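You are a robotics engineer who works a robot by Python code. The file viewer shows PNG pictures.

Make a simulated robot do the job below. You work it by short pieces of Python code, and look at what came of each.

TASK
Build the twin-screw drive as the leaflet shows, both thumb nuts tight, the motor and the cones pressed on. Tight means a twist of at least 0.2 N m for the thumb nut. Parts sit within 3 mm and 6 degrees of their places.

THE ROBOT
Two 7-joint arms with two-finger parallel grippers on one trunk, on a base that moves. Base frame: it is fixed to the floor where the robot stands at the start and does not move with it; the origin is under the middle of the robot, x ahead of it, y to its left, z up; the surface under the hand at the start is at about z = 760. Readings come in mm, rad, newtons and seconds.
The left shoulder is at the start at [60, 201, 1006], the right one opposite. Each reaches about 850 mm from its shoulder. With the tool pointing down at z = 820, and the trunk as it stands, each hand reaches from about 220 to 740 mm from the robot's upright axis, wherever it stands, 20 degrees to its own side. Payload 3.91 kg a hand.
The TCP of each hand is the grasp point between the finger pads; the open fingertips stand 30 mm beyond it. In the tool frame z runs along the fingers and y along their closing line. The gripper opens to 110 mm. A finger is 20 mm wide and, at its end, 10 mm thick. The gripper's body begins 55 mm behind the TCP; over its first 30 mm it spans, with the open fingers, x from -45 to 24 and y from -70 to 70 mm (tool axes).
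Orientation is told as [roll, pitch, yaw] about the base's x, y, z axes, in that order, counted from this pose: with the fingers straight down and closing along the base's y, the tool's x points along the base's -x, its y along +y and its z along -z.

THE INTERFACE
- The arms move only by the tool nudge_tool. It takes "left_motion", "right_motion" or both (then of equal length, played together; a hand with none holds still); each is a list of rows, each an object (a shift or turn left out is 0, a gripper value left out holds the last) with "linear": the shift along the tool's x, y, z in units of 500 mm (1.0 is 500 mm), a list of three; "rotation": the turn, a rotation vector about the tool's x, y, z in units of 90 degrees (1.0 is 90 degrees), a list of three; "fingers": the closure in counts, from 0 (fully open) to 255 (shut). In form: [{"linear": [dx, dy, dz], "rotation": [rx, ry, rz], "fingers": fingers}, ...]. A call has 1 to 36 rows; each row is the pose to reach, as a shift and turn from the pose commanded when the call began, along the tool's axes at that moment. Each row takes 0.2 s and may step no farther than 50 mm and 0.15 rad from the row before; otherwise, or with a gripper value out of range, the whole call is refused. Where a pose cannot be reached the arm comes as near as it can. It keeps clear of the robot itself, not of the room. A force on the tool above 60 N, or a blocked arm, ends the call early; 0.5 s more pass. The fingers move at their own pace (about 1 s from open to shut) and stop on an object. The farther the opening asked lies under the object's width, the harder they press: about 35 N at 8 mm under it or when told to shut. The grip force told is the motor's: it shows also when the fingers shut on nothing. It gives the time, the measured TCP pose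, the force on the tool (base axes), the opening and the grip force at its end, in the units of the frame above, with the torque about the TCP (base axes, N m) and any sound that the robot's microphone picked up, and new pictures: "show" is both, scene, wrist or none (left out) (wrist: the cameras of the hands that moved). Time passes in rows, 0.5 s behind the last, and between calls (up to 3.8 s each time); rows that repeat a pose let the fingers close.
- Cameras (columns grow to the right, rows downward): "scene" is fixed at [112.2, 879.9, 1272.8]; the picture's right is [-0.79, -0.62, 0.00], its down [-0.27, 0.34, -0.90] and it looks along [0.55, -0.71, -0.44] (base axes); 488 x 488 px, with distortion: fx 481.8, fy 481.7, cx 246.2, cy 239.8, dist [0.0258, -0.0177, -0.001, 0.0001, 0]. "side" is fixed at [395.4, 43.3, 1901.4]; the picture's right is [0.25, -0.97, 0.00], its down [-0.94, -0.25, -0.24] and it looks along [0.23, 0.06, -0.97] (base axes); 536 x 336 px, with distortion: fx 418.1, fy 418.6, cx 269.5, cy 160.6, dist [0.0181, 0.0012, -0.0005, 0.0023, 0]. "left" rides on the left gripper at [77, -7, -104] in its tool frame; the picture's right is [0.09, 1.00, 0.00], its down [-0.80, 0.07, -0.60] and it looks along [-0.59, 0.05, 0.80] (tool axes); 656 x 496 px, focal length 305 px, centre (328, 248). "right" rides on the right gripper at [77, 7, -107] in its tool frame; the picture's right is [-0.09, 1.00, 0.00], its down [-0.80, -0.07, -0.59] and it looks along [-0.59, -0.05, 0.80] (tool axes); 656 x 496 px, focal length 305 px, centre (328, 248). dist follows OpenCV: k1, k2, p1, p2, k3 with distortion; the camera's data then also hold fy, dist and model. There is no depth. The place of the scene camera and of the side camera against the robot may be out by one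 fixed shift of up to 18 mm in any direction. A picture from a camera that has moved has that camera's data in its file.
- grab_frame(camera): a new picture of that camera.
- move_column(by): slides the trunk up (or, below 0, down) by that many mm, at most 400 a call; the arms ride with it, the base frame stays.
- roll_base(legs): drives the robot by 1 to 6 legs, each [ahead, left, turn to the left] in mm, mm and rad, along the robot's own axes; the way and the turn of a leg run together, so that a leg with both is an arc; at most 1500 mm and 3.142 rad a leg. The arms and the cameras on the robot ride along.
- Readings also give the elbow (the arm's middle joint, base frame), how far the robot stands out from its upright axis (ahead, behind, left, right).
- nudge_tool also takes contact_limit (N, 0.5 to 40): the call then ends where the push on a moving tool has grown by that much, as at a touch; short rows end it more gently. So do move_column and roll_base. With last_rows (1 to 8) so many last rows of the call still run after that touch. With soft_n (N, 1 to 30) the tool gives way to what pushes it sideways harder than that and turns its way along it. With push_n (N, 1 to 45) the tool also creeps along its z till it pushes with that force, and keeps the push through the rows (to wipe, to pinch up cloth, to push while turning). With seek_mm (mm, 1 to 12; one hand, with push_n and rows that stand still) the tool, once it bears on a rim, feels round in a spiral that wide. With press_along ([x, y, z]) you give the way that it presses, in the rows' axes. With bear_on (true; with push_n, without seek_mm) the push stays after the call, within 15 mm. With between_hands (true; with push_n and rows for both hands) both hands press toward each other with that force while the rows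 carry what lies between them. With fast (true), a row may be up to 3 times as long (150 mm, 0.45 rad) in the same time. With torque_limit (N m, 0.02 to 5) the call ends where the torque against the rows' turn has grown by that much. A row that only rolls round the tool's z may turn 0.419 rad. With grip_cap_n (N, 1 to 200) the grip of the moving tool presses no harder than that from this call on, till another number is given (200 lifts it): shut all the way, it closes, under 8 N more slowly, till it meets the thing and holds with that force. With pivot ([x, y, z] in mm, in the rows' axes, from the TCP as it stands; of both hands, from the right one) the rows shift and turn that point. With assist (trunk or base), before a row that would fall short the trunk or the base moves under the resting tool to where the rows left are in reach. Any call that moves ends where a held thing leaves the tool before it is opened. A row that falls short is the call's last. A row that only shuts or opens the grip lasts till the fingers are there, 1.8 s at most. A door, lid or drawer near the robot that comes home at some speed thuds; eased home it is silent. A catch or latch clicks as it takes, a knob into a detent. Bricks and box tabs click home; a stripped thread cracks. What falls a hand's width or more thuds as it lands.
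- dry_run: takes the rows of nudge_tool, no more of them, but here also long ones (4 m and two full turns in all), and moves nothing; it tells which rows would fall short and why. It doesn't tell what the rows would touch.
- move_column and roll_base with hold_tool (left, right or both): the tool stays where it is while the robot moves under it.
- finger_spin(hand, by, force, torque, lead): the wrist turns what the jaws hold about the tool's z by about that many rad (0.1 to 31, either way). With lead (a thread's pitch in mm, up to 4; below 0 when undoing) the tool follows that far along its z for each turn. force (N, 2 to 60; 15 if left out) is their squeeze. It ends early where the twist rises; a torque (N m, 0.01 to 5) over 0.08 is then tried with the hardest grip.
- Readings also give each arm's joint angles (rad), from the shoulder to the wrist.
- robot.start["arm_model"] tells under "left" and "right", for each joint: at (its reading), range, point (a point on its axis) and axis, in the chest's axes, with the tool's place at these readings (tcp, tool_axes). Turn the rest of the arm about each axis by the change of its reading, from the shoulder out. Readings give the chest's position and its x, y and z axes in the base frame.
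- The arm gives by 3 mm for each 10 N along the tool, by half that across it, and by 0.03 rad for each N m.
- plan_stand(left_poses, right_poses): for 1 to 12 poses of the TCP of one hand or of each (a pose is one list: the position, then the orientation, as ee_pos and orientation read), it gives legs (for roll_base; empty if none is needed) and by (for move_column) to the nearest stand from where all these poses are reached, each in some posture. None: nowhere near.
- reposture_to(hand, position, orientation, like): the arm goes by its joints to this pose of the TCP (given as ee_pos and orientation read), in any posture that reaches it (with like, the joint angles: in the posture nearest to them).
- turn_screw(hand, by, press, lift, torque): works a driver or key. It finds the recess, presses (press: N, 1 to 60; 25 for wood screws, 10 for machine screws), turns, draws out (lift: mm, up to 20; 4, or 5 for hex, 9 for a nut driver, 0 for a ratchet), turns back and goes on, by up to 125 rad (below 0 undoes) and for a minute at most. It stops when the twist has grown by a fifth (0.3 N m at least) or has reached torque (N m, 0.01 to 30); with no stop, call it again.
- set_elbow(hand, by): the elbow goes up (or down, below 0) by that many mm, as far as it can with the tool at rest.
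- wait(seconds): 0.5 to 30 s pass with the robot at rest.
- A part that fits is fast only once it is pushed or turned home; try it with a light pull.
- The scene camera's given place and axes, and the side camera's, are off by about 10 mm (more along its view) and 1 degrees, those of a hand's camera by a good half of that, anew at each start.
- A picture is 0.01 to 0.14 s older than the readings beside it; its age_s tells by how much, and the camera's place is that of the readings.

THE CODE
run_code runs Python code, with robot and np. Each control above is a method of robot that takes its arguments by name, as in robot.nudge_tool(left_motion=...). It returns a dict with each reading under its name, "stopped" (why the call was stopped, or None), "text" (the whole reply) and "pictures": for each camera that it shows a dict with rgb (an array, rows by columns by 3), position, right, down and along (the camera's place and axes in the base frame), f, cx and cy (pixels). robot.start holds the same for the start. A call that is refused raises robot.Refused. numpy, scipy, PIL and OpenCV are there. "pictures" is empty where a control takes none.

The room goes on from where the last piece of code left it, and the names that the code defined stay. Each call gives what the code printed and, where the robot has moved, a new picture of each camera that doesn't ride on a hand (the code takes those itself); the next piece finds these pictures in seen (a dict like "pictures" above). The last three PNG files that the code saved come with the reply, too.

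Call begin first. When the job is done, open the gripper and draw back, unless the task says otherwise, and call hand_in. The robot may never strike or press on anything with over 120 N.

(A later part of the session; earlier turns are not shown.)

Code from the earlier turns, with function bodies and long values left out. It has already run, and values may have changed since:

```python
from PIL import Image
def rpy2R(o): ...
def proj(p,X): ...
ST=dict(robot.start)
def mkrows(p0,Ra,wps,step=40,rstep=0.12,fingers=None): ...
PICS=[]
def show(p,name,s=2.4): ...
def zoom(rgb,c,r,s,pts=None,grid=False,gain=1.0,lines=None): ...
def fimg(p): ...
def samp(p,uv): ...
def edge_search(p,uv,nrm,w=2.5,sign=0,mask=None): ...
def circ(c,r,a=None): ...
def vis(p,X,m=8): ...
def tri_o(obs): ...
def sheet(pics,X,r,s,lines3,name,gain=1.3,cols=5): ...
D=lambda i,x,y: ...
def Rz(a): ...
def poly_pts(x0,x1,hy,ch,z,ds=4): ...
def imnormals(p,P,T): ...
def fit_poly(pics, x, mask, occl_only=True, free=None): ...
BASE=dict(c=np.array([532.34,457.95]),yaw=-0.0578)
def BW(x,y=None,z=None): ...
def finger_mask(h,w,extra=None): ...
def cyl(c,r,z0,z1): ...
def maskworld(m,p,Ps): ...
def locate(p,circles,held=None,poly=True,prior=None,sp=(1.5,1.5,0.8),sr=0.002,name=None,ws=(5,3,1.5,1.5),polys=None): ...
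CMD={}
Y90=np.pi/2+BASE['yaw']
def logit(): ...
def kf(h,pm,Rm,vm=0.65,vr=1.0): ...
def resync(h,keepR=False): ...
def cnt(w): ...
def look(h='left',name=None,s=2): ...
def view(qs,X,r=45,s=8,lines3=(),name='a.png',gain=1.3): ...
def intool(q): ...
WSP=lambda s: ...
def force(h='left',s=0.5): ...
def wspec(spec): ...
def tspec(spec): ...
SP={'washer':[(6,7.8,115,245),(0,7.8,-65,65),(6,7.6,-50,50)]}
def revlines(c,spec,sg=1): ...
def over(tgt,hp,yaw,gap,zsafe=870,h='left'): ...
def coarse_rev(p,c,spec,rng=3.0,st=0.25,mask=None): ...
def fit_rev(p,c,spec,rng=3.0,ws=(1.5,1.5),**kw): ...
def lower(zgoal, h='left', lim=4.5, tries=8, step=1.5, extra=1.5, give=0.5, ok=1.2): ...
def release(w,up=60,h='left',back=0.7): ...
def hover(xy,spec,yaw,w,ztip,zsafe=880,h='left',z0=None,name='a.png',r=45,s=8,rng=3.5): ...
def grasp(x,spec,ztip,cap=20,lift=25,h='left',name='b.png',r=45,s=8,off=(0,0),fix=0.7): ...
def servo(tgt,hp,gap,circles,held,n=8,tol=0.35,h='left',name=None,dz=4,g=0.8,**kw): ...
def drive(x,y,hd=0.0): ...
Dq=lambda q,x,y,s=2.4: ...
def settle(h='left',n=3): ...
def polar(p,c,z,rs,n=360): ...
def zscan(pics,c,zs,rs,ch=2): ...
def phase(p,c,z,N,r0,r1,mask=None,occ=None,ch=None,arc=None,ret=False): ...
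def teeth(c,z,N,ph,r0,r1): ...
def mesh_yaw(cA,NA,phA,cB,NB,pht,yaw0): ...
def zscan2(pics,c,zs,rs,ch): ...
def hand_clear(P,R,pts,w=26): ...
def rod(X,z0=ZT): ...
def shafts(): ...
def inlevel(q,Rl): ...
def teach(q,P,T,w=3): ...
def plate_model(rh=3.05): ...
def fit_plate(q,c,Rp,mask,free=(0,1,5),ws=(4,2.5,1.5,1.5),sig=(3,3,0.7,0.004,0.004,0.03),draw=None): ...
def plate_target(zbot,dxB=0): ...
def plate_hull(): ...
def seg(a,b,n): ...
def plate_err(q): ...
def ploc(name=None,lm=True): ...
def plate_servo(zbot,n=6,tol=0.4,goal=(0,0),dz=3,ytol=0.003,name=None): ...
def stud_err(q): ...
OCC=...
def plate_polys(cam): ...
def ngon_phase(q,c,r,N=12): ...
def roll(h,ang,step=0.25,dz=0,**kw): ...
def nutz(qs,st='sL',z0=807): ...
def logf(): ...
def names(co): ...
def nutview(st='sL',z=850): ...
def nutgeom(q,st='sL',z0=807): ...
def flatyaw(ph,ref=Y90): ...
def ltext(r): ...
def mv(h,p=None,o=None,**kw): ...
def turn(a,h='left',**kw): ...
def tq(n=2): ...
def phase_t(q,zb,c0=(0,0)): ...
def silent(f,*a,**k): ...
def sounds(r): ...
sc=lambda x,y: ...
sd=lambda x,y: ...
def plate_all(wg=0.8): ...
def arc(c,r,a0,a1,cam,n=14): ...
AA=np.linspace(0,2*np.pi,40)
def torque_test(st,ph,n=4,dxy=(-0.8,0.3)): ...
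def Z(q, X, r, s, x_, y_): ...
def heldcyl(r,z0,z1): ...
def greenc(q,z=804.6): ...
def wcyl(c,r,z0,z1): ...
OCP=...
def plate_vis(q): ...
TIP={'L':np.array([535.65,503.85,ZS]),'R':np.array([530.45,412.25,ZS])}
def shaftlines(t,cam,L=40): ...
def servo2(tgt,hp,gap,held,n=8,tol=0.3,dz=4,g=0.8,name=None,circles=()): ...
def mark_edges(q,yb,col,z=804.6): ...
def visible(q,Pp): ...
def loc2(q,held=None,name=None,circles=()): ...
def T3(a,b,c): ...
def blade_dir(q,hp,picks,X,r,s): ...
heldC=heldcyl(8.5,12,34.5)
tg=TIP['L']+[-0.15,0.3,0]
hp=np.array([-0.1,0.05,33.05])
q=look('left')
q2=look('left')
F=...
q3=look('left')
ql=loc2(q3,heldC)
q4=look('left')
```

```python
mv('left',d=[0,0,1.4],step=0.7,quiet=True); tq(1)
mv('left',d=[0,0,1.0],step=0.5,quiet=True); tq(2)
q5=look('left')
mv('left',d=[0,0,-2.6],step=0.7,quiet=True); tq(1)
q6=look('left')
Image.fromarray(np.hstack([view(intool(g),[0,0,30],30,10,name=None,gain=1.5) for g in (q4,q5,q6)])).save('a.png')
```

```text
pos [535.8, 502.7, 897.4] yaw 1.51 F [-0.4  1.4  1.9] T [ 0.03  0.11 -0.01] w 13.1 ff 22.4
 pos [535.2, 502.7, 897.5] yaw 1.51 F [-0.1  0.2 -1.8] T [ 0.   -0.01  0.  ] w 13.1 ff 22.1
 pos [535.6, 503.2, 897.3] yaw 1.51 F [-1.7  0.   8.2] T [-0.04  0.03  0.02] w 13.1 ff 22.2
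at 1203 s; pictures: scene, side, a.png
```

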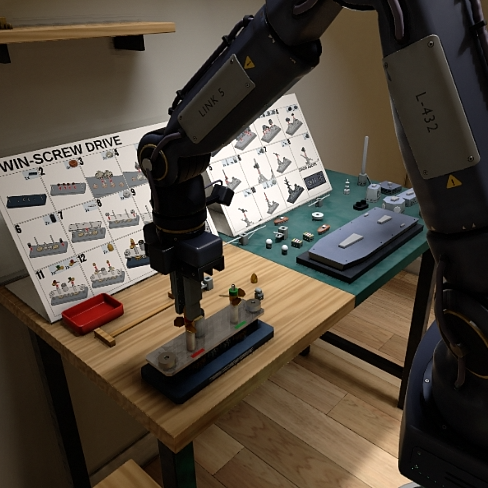

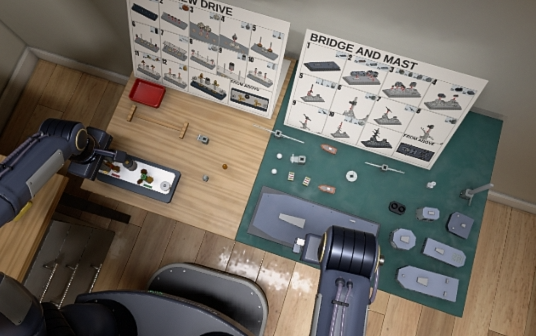

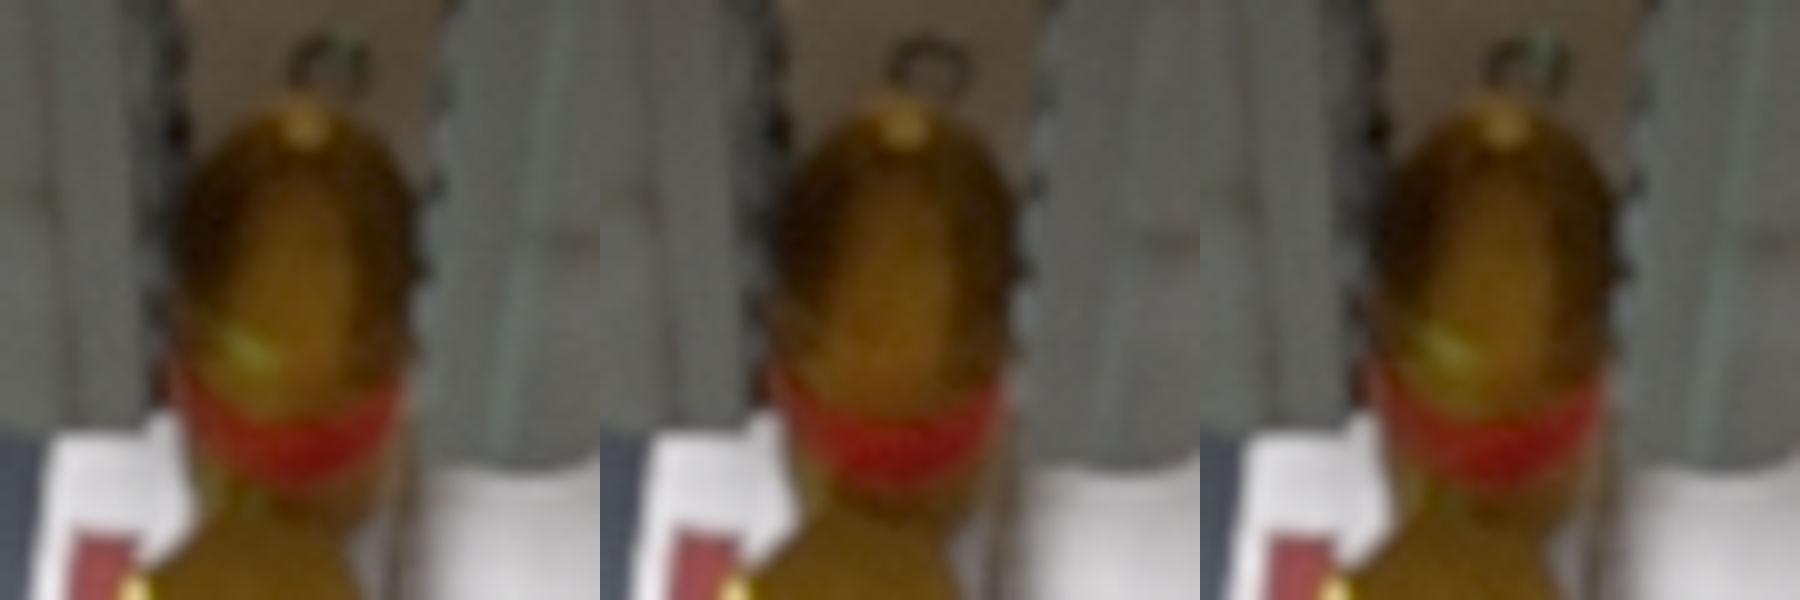

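```python
release(24,up=55,back=2.0)
q=look('left'); ql=loc2(q); view(ql,TIP['L']-[0,0,10],50,8,name='c.png',gain=1.4)
OCP.append(wcyl(TIP['L'],8,860,887)); OCC.append(OCP[-1])
xC=hover([625.5,237.5],SP['cone'],Y90,26,30,zsafe=955,r=32,s=12)
qh=PICS[-1]; view(qh,xC+[0,0,10],32,12,lines3=[circ(xC,6.7,AA),circ(xC+[0,0,20.4],0.5,AA)],name='a.png',gain=1.5)
```

```text
left pos [535.0, 504.4, 897.6] ori [-0.001, 0.003, 1.51] F [-0.1, -0.5, -0.4] T [0.03, -0.03, -0.04] w 24.4 ff 0.0 stop None
left pos [624.3, 238.3, 819.3] ori [-0.001, 0.002, 1.51] F [0.9, -0.6, 0.2] T [-0.01, 0.01, 0.0] w 26.3 ff 0.0 stop None
  rev [624.98 236.74 758.9 ] n 23 / 23 med 0.1
at 1211 s; pictures: scene, side, c.png, a.png
```

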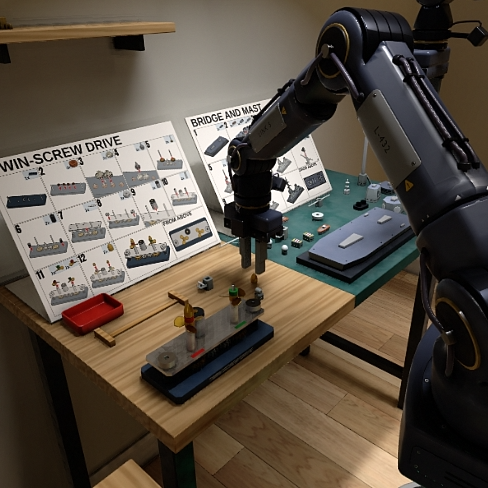

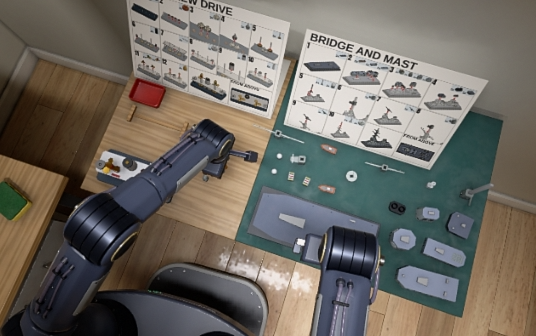

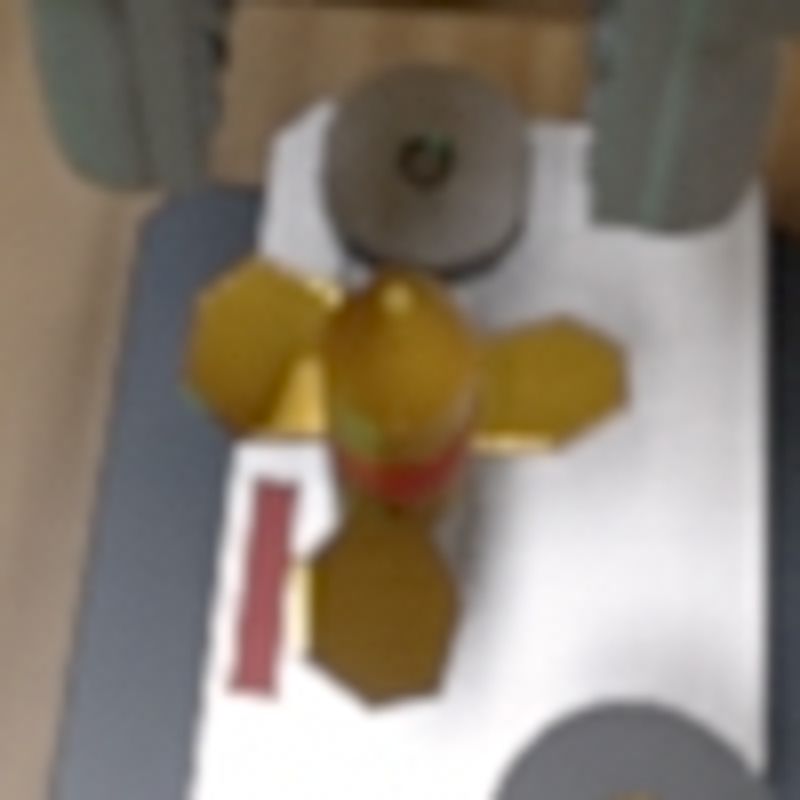

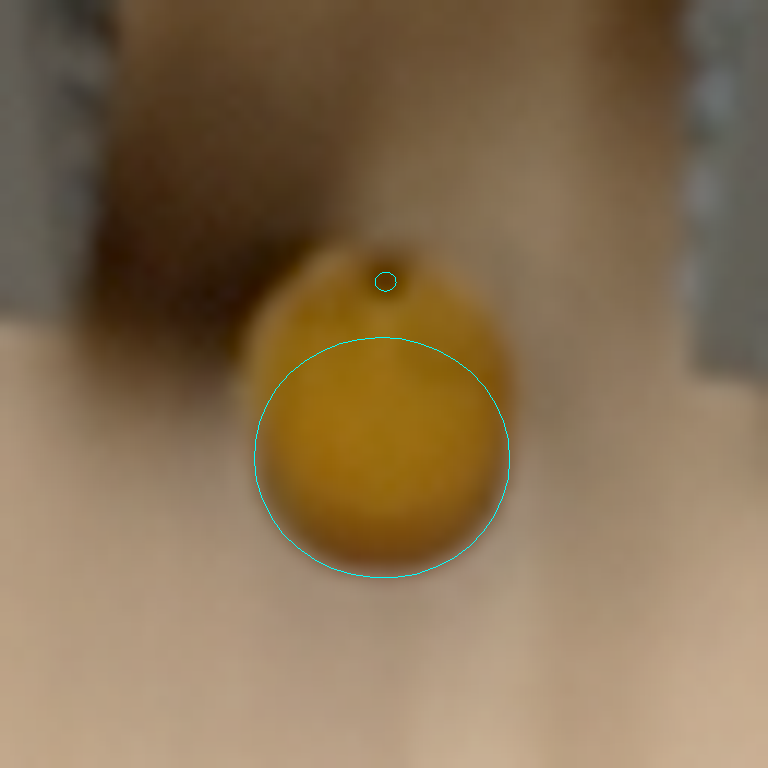

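```python
mv('left',w=22,quiet=True)
hp=grasp(xC,SP['cone'],2.6,cap=28,lift=20,r=32,s=12,fix=0.5,name='c.png'); print(hp,ST['left_width'])
over(TIP['R'],hp,Y90,24,zsafe=955)
ql=servo2(TIP['R'],hp,23,heldC,n=2,name='b.png',tol=0.4,g=0.7)
Lh=[circ(hp-[0,0,20.4],0.5,AA),circ(hp,6.7,AA)]
im1=view(ql,TIP['R']+[0,0,12],40,11,lines3=shaftlines(TIP['R'],ql['position'],8)+[circ(TIP['R']-[0,0,9.3],6.7,AA)]+[L_@ql['Rt'].T+ql['P'] for L_ in Lh],name=None,gain=1.4)
Image.fromarray(np.hstack([im1,view(ql,TIP['R']+[0,0,12],40,11,name=None,gain=1.4)])).save('a.png')
```

```text
left pos [624.7, 238.0, 792.0] ori [0.002, 0.002, 1.511] F [0.1, -0.4, -0.1] T [0.01, 0.05, 0.02] w 22.5 ff 0.1 stop None
  rev [-0.1  -0.07 33.27] n 23 / 23 med 0.06
left pos [624.9, 237.8, 792.5] ori [-0.003, -0.008, 1.51] F [1.0, 0.0, 0.2] T [0.01, -0.01, -0.01] w 13.1 ff 23.3 stop None
  rev [ 0.05  0.13 33.31] n 23 / 23 med 0.1
left pos [626.6, 236.7, 813.2] ori [-0.003, -0.008, 1.51] F [0.1, -0.1, -0.2] T [0.01, -0.02, -0.01] w 13.1 ff 22.6 stop None
  rev [ 0.36  0.2  33.31] n 23 / 23 med 0.17
[ 0.20722107  0.16283083 33.30720132] 13.1
 servo err [-0.77 -0.41 -1.05] (97, 0.32) dx [1.27 0.47 0.14] tilt [3.6000e-03 3.0000e-04 1.5148e+00]
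 servo err [-0.73  0.71  0.41] (96, 0.28) dx [ 1.77 -0.16  0.07] tilt [3.2000e-03 1.1000e-03 1.5149e+00]
at 1221 s; pictures: scene, side, c.png, b.png, a.png
```

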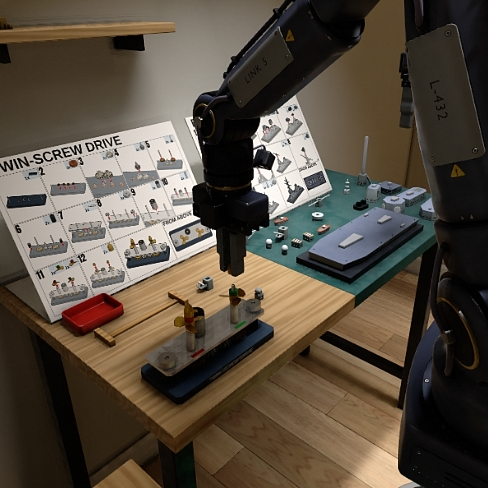

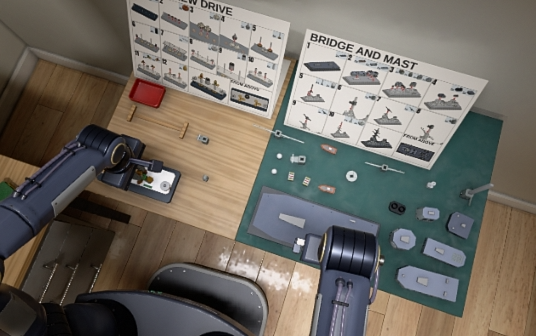

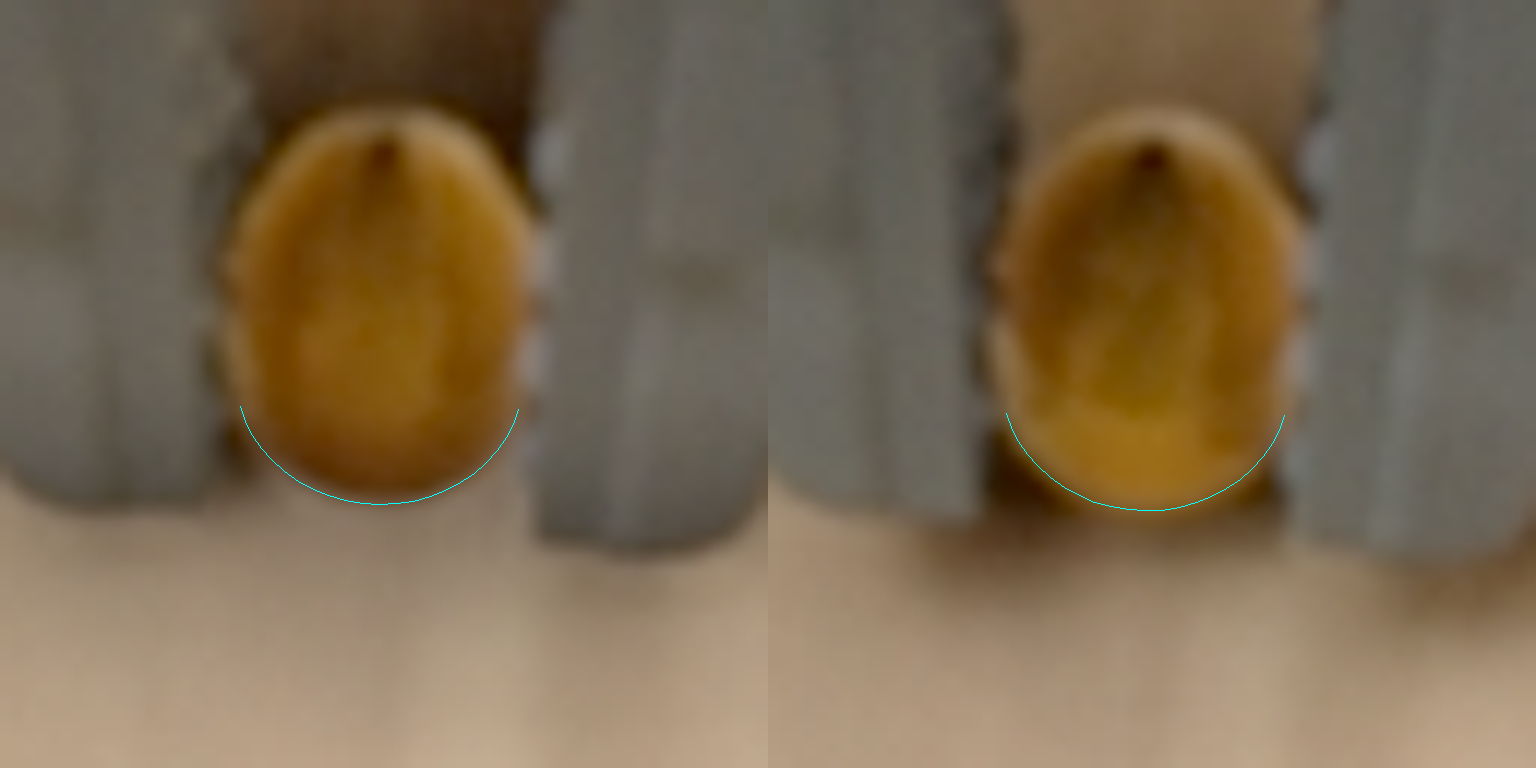

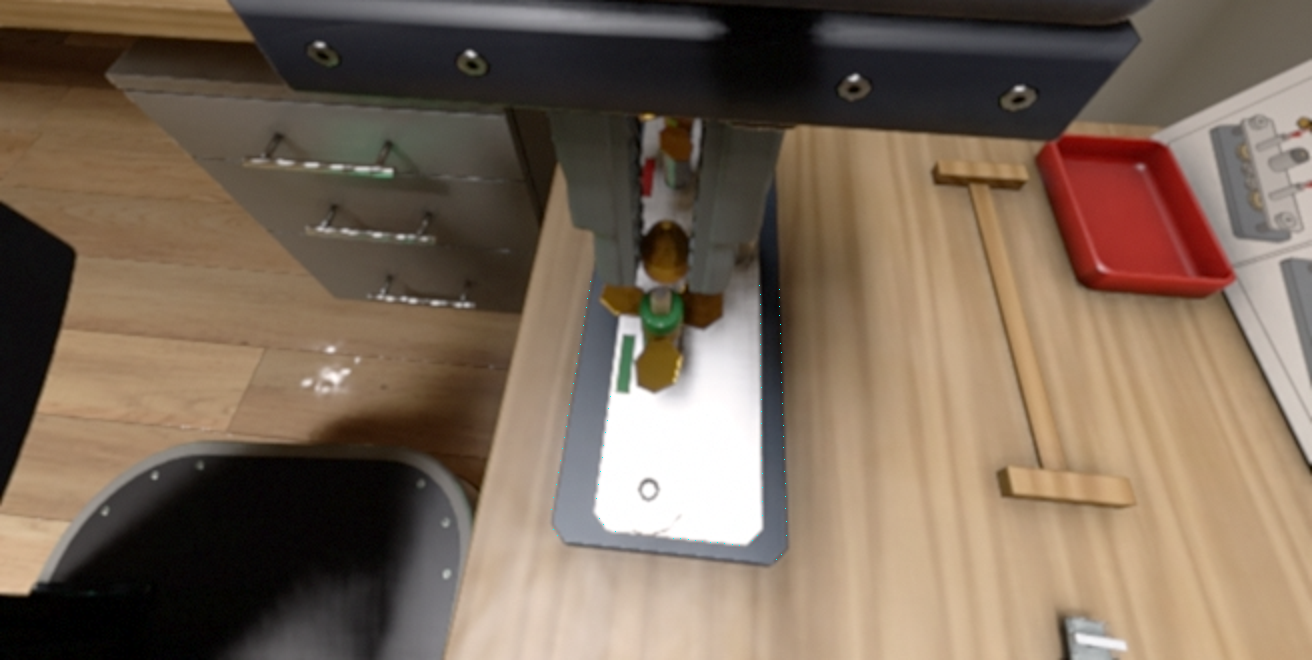

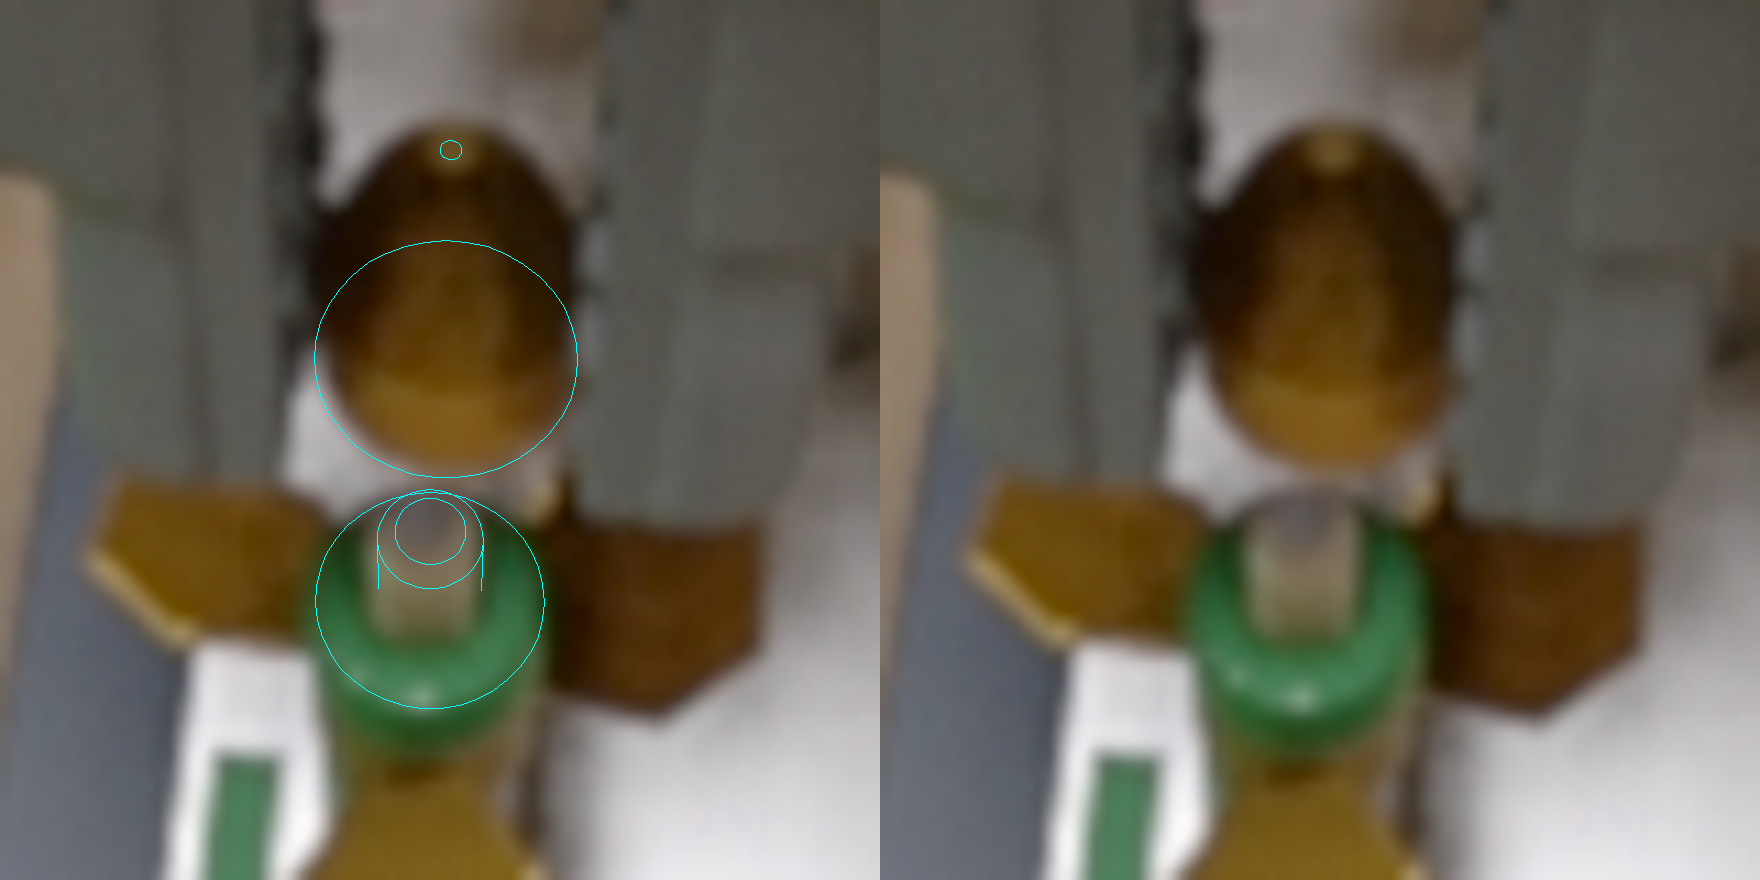

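```python
tg=TIP['R']+[-0.3,0.5,0]; hp=np.array([0.1,0.08,33.3])
ql=servo2(tg,hp,2.5,heldC,n=8,tol=0.4,g=0.7)
r=mv('left',d=[0,0,-14],step=0.6,contact_limit=4,hold=0)
tq(1); print('cone bottom',ST['left_ee_pos'][2]-hp[2])
q=look('left'); ql=loc2(q,heldC); print(ql['P']+ql['Rt']@hp); view(intool(q),[0,0,30],40,10,name='a.png',gain=1.5)
```

```text
servo err [ -1.14   1.06 -20.09] (96, 0.29) dx [ 1.74 -0.02  0.1 ] tilt [3.6000e-03 1.1000e-03 1.5146e+00]
 servo err [-0.95  0.5  -8.18] (96, 0.36) dx [2.19 0.03 0.37] tilt [4.5000e-03 1.5000e-03 1.5148e+00]
 servo err [-0.48  0.76 -4.32] (96, 0.36) dx [ 2.08 -0.47  0.4 ] tilt [0.0048 0.0019 1.5139]
 servo err [ 0.73  0.33 -0.18] (99, 0.32) dx [ 1.35 -0.54  0.32] tilt [0.0058 0.0021 1.514 ]
 servo err [0.58 0.02 0.36] (99, 0.29) dx [ 1.14 -0.48  0.07] tilt [0.0059 0.0022 1.5149]
 servo err [-0.55  0.45  0.43] (97, 0.27) dx [ 1.89 -0.84  0.14] tilt [0.0055 0.0026 1.5146]
 servo err [-0.45  0.35  0.63] (96, 0.32) dx [ 2.14 -0.95  0.07] tilt [0.0053 0.0028 1.5149]
 servo err [-0.16 -0.44  0.09] (97, 0.39) dx [ 2.17 -0.31  0.45] tilt [0.006  0.0024 1.5136]
left pos [528.4, 410.8, 899.3] ori [0.0, 0.002, 1.51] F [1.1, -0.1, 2.6] T [0.03, -0.03, 0.0] w 13.1 ff 22.8 stop stopped in row 23 (left hand): the force on the tool changed by as much as was asked; the commanded pose now lies on the row's line, as far along as the tool got
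   SOUND ['heard: snap']
 pos [528.4, 410.8, 899.3] yaw 1.51 F [ 0.1 -0.3  2. ] T [ 0.02 -0.03 -0.01] w 13.1 ff 22.7
cone bottom 866.0
[530.2211948  412.05745604 865.97249517]
at 1231 s; pictures: scene, side, a.png
```

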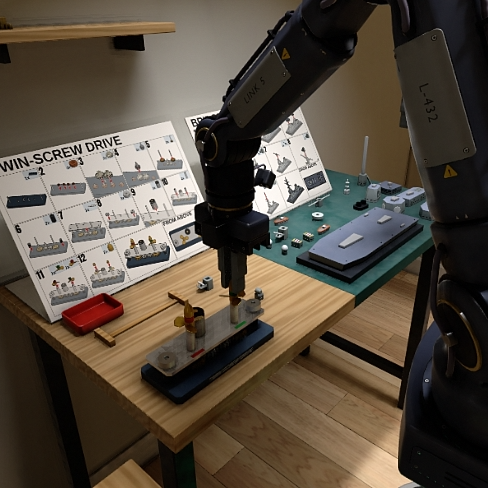

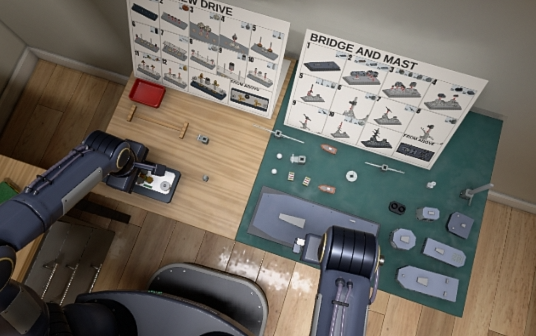

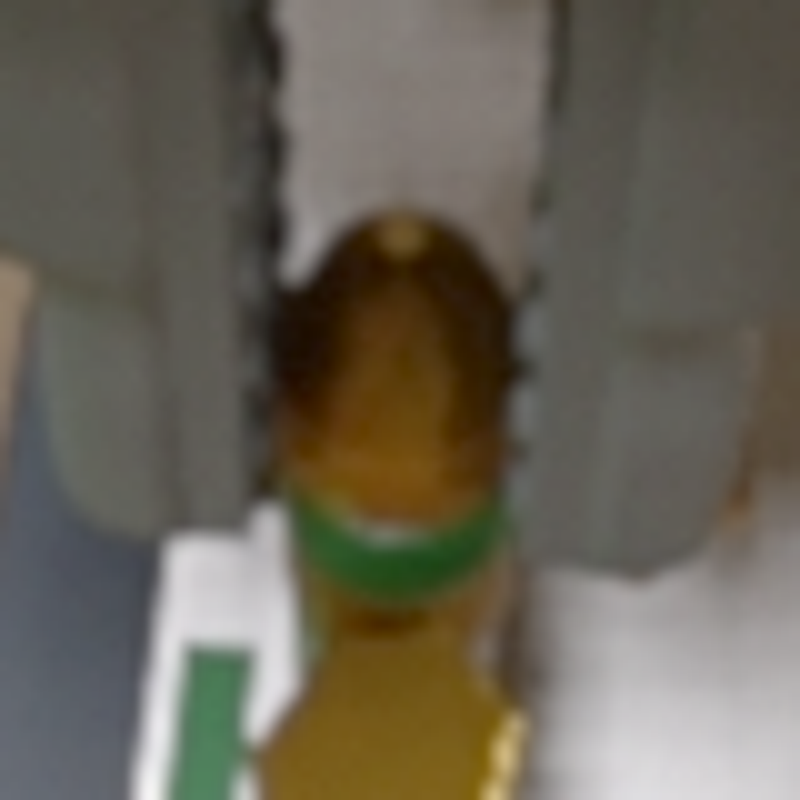

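```python
for i in range(5):
    r=mv('left',d=[0,0,-1.3],step=0.5,hold=1,quiet=True); F,T=tq(1)
    if F[2]>9.5: break
q3=look('left')
for i in range(7):
    mv('left',d=[0,0,max(0.7,min(2,(F[2]+1)*0.28))],step=0.7,quiet=True); F,T=tq(2)
    if F[2]<-1.5: break
q5=look('left')
mv('left',d=[0,0,-1.8],step=0.6,quiet=True); F,T=tq(1)
q6=look('left')
Image.fromarray(np.hstack([view(intool(g),[0,0,30],30,10,name=None,gain=1.5) for g in (q3,q5,q6)])).save('a.png')
```

```text
pos [528.9, 411.1, 899.3] yaw 1.51 F [-0.9 -0.3  4.1] T [-0.03  0.03  0.03] w 13.1 ff 23.2
 pos [528.5, 413.3, 897.8] yaw 1.51 F [-0.4 -0.2  9.6] T [-0.04  0.05  0.  ] w 13.1 ff 23.0
 pos [528.7, 413.0, 897.8] yaw 1.51 F [-1.   0.2  5.2] T [-0.01   0.03  -0.005] w 13.1 ff 23.0
 pos [528.4, 413.6, 898.1] yaw 1.509 F [ 0.4  0.  -1.4] T [-0.025 -0.02   0.015] w 13.1 ff 22.2
 pos [527.8, 412.3, 899.1] yaw 1.509 F [ 0.2 -0.3 -0.8] T [-0.01  -0.055 -0.015] w 13.1 ff 23.2
 pos [527.5, 412.1, 899.3] yaw 1.51 F [ 0.7 -0.1 -4.1] T [ 0.045 -0.04   0.02 ] w 13.1 ff 22.0
 pos [527.6, 412.2, 898.8] yaw 1.509 F [-0.1 -0.7  0. ] T [-0.04 -0.03  0.02] w 13.1 ff 22.9
at 1242 s; pictures: scene, side, a.png
```

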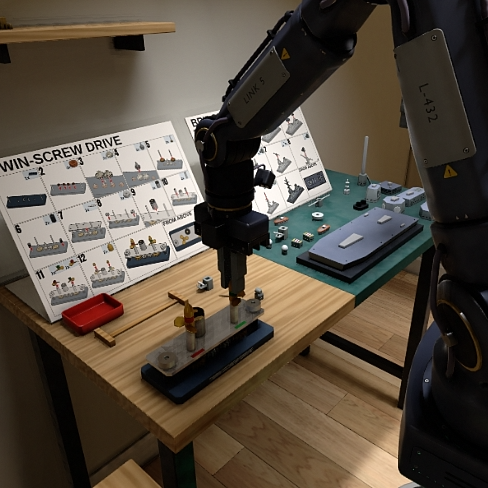

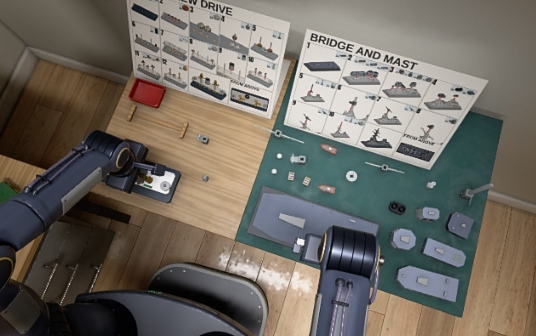

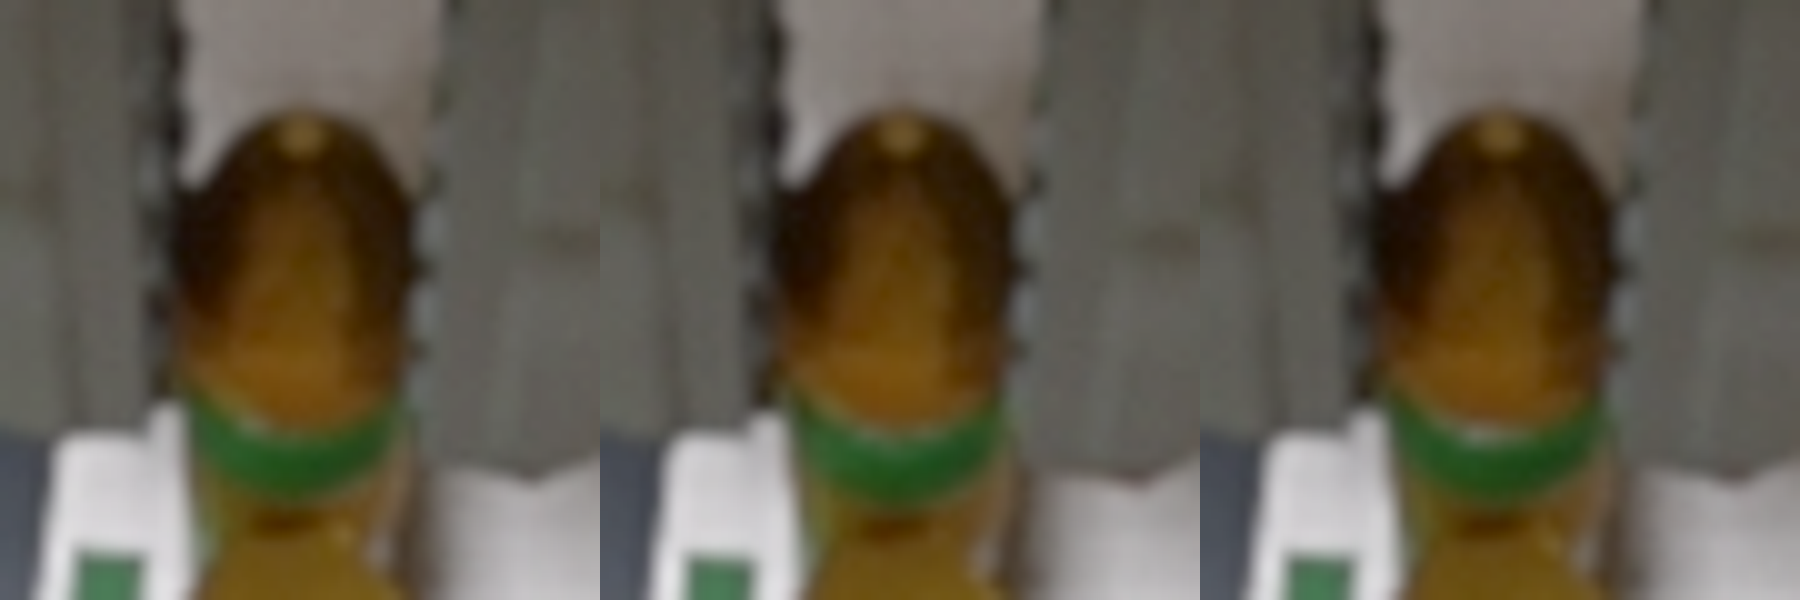

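```python
for i in range(4):
    mv('left',d=[0,0,-1.0],step=0.5,quiet=True); F,T=tq(1)
    if F[2]>5.5: break
release(24,up=65,back=max(0.3,F[2]*0.25))
q=look('left'); ql=loc2(q); view(ql,TIP['R']-[0,0,10],50,8,name='c.png',gain=1.4)
# plan a low-angle inspection view from the robot's side
mv('left',[440,458,1000],[0,0,BASE['yaw']],w=70,quiet=True)
q=look('left'); show(q,'a.png')
print(ST['left_joint angles'],ST['left_elbow'],ST['stands out'])
```

```text
pos [527.5, 412.0, 898.7] yaw 1.509 F [-0.1  0.2  4.3] T [ 0.01 -0.04  0.01] w 13.1 ff 22.5
 pos [528.0, 412.2, 898.7] yaw 1.509 F [ 0.  -0.3  4.6] T [-0.01  0.06  0.02] w 13.1 ff 23.1
 pos [527.9, 411.8, 898.7] yaw 1.509 F [0.4 0.  7.1] T [ 0.01  0.05 -0.03] w 13.1 ff 22.6
left pos [528.7, 413.3, 897.0] ori [0.0, 0.005, 1.521] F [-0.4, -0.9, 0.4] T [0.0, 0.02, 0.05] w 24.0 ff 0.1 stop None
[-0.634, 0.077, -0.443, 2.004, -0.344, 1.159, 0.286] [166.7, 551.0, 1329.6] [403.0, 287.0, 368.0, 380.0]
at 1253 s; pictures: scene, side, c.png, a.png
```

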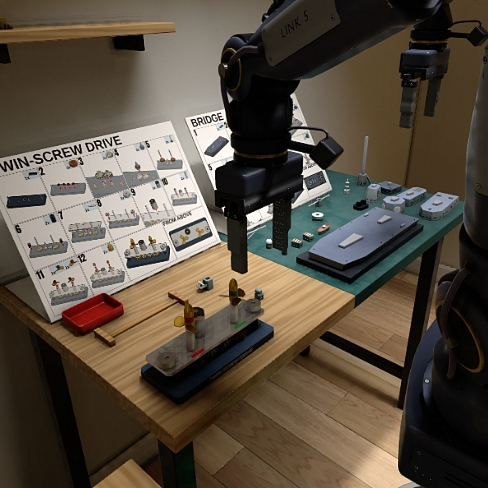

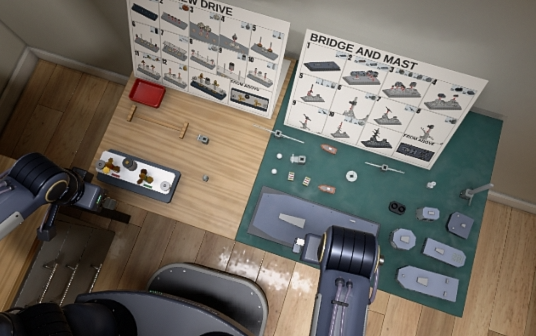

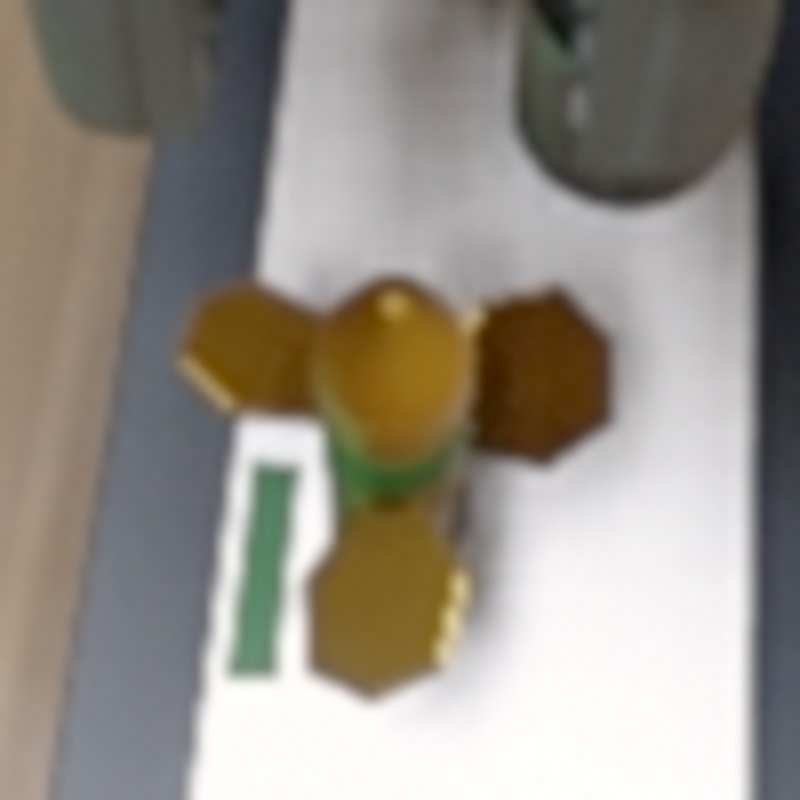

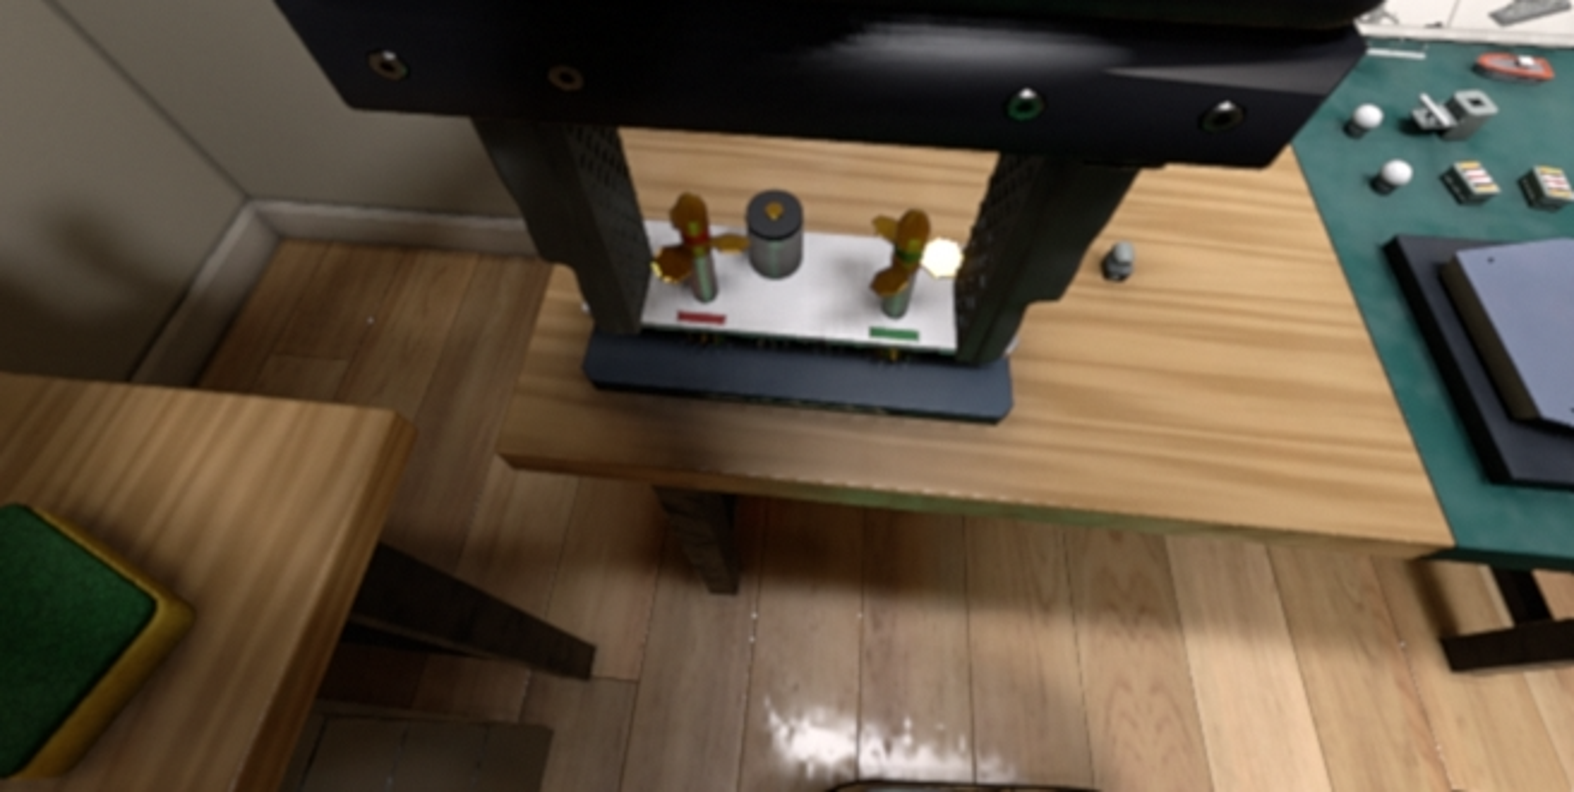

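```python
Rv=rpy2R([0,-np.radians(45),BASE['yaw']]); print(Rv[:,2])
pv=np.array([445,463,848.])
rows=mkrows(*CMD['left'],[(np.array([445,463,960.]),Rv),(pv,Rv)],40,0.12,None)
d=robot.dry_run(left_motion=rows); print(d['text'][:600])
```

```text
[ 0.70592594 -0.04084802 -0.70710678]
left hand would fall short: row 10 (row 10: joint 4, 5 at its end (1 is at the shoulder); short by 37.0 mm and 0.0 rad; the last pose is in reach with the trunk moved by -50.0 mm; with assist the robot looks for a place from which the rows are in reach)
at 1253 s; pictures: scene, side
```

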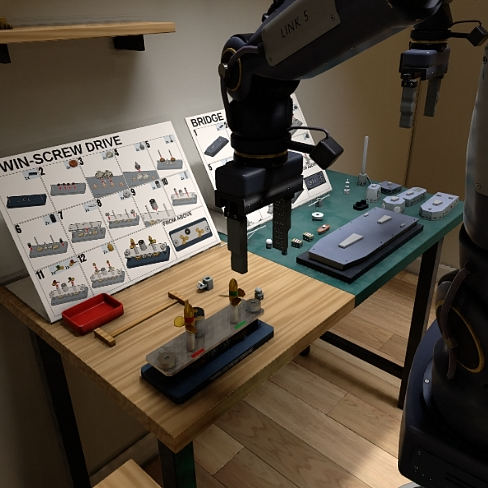

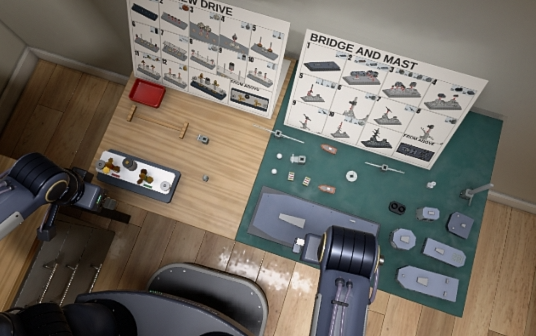

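```python
Rv=rpy2R([0,-np.radians(25),BASE['yaw']]); pv=np.array([445,463,845.])
rows=mkrows(*CMD['left'],[(np.array([445,463,960.]),Rv),(pv,Rv)],40,0.12,None)
d=robot.dry_run(left_motion=rows); print(d['text'][:400])
if 'short' not in d['text'] or 'no row' in d['text'].lower():
    mv('left',[445,463,960],Rv,w=110,quiet=True)
    mv('left',pv,Rv,step=15,hold=3,contact_limit=5)
    qv=look('left'); show(qv,'b.png')
    u=proj(qv,BW(0,0,820))[0]
    Image.fromarray(zoom(qv['rgb'],u,(165,100),6,gain=1.6)[::-1,::-1]).save('a.png')
```

```text
every row is in reach
left pos [445.7, 464.5, 844.1] ori [0.0, -0.437, -0.057] F [0.0, -1.3, 0.2] T [-0.03, 0.03, 0.01] w 109.6 ff 0.1 stop None
at 1260 s; pictures: scene, side, b.png, a.png
```

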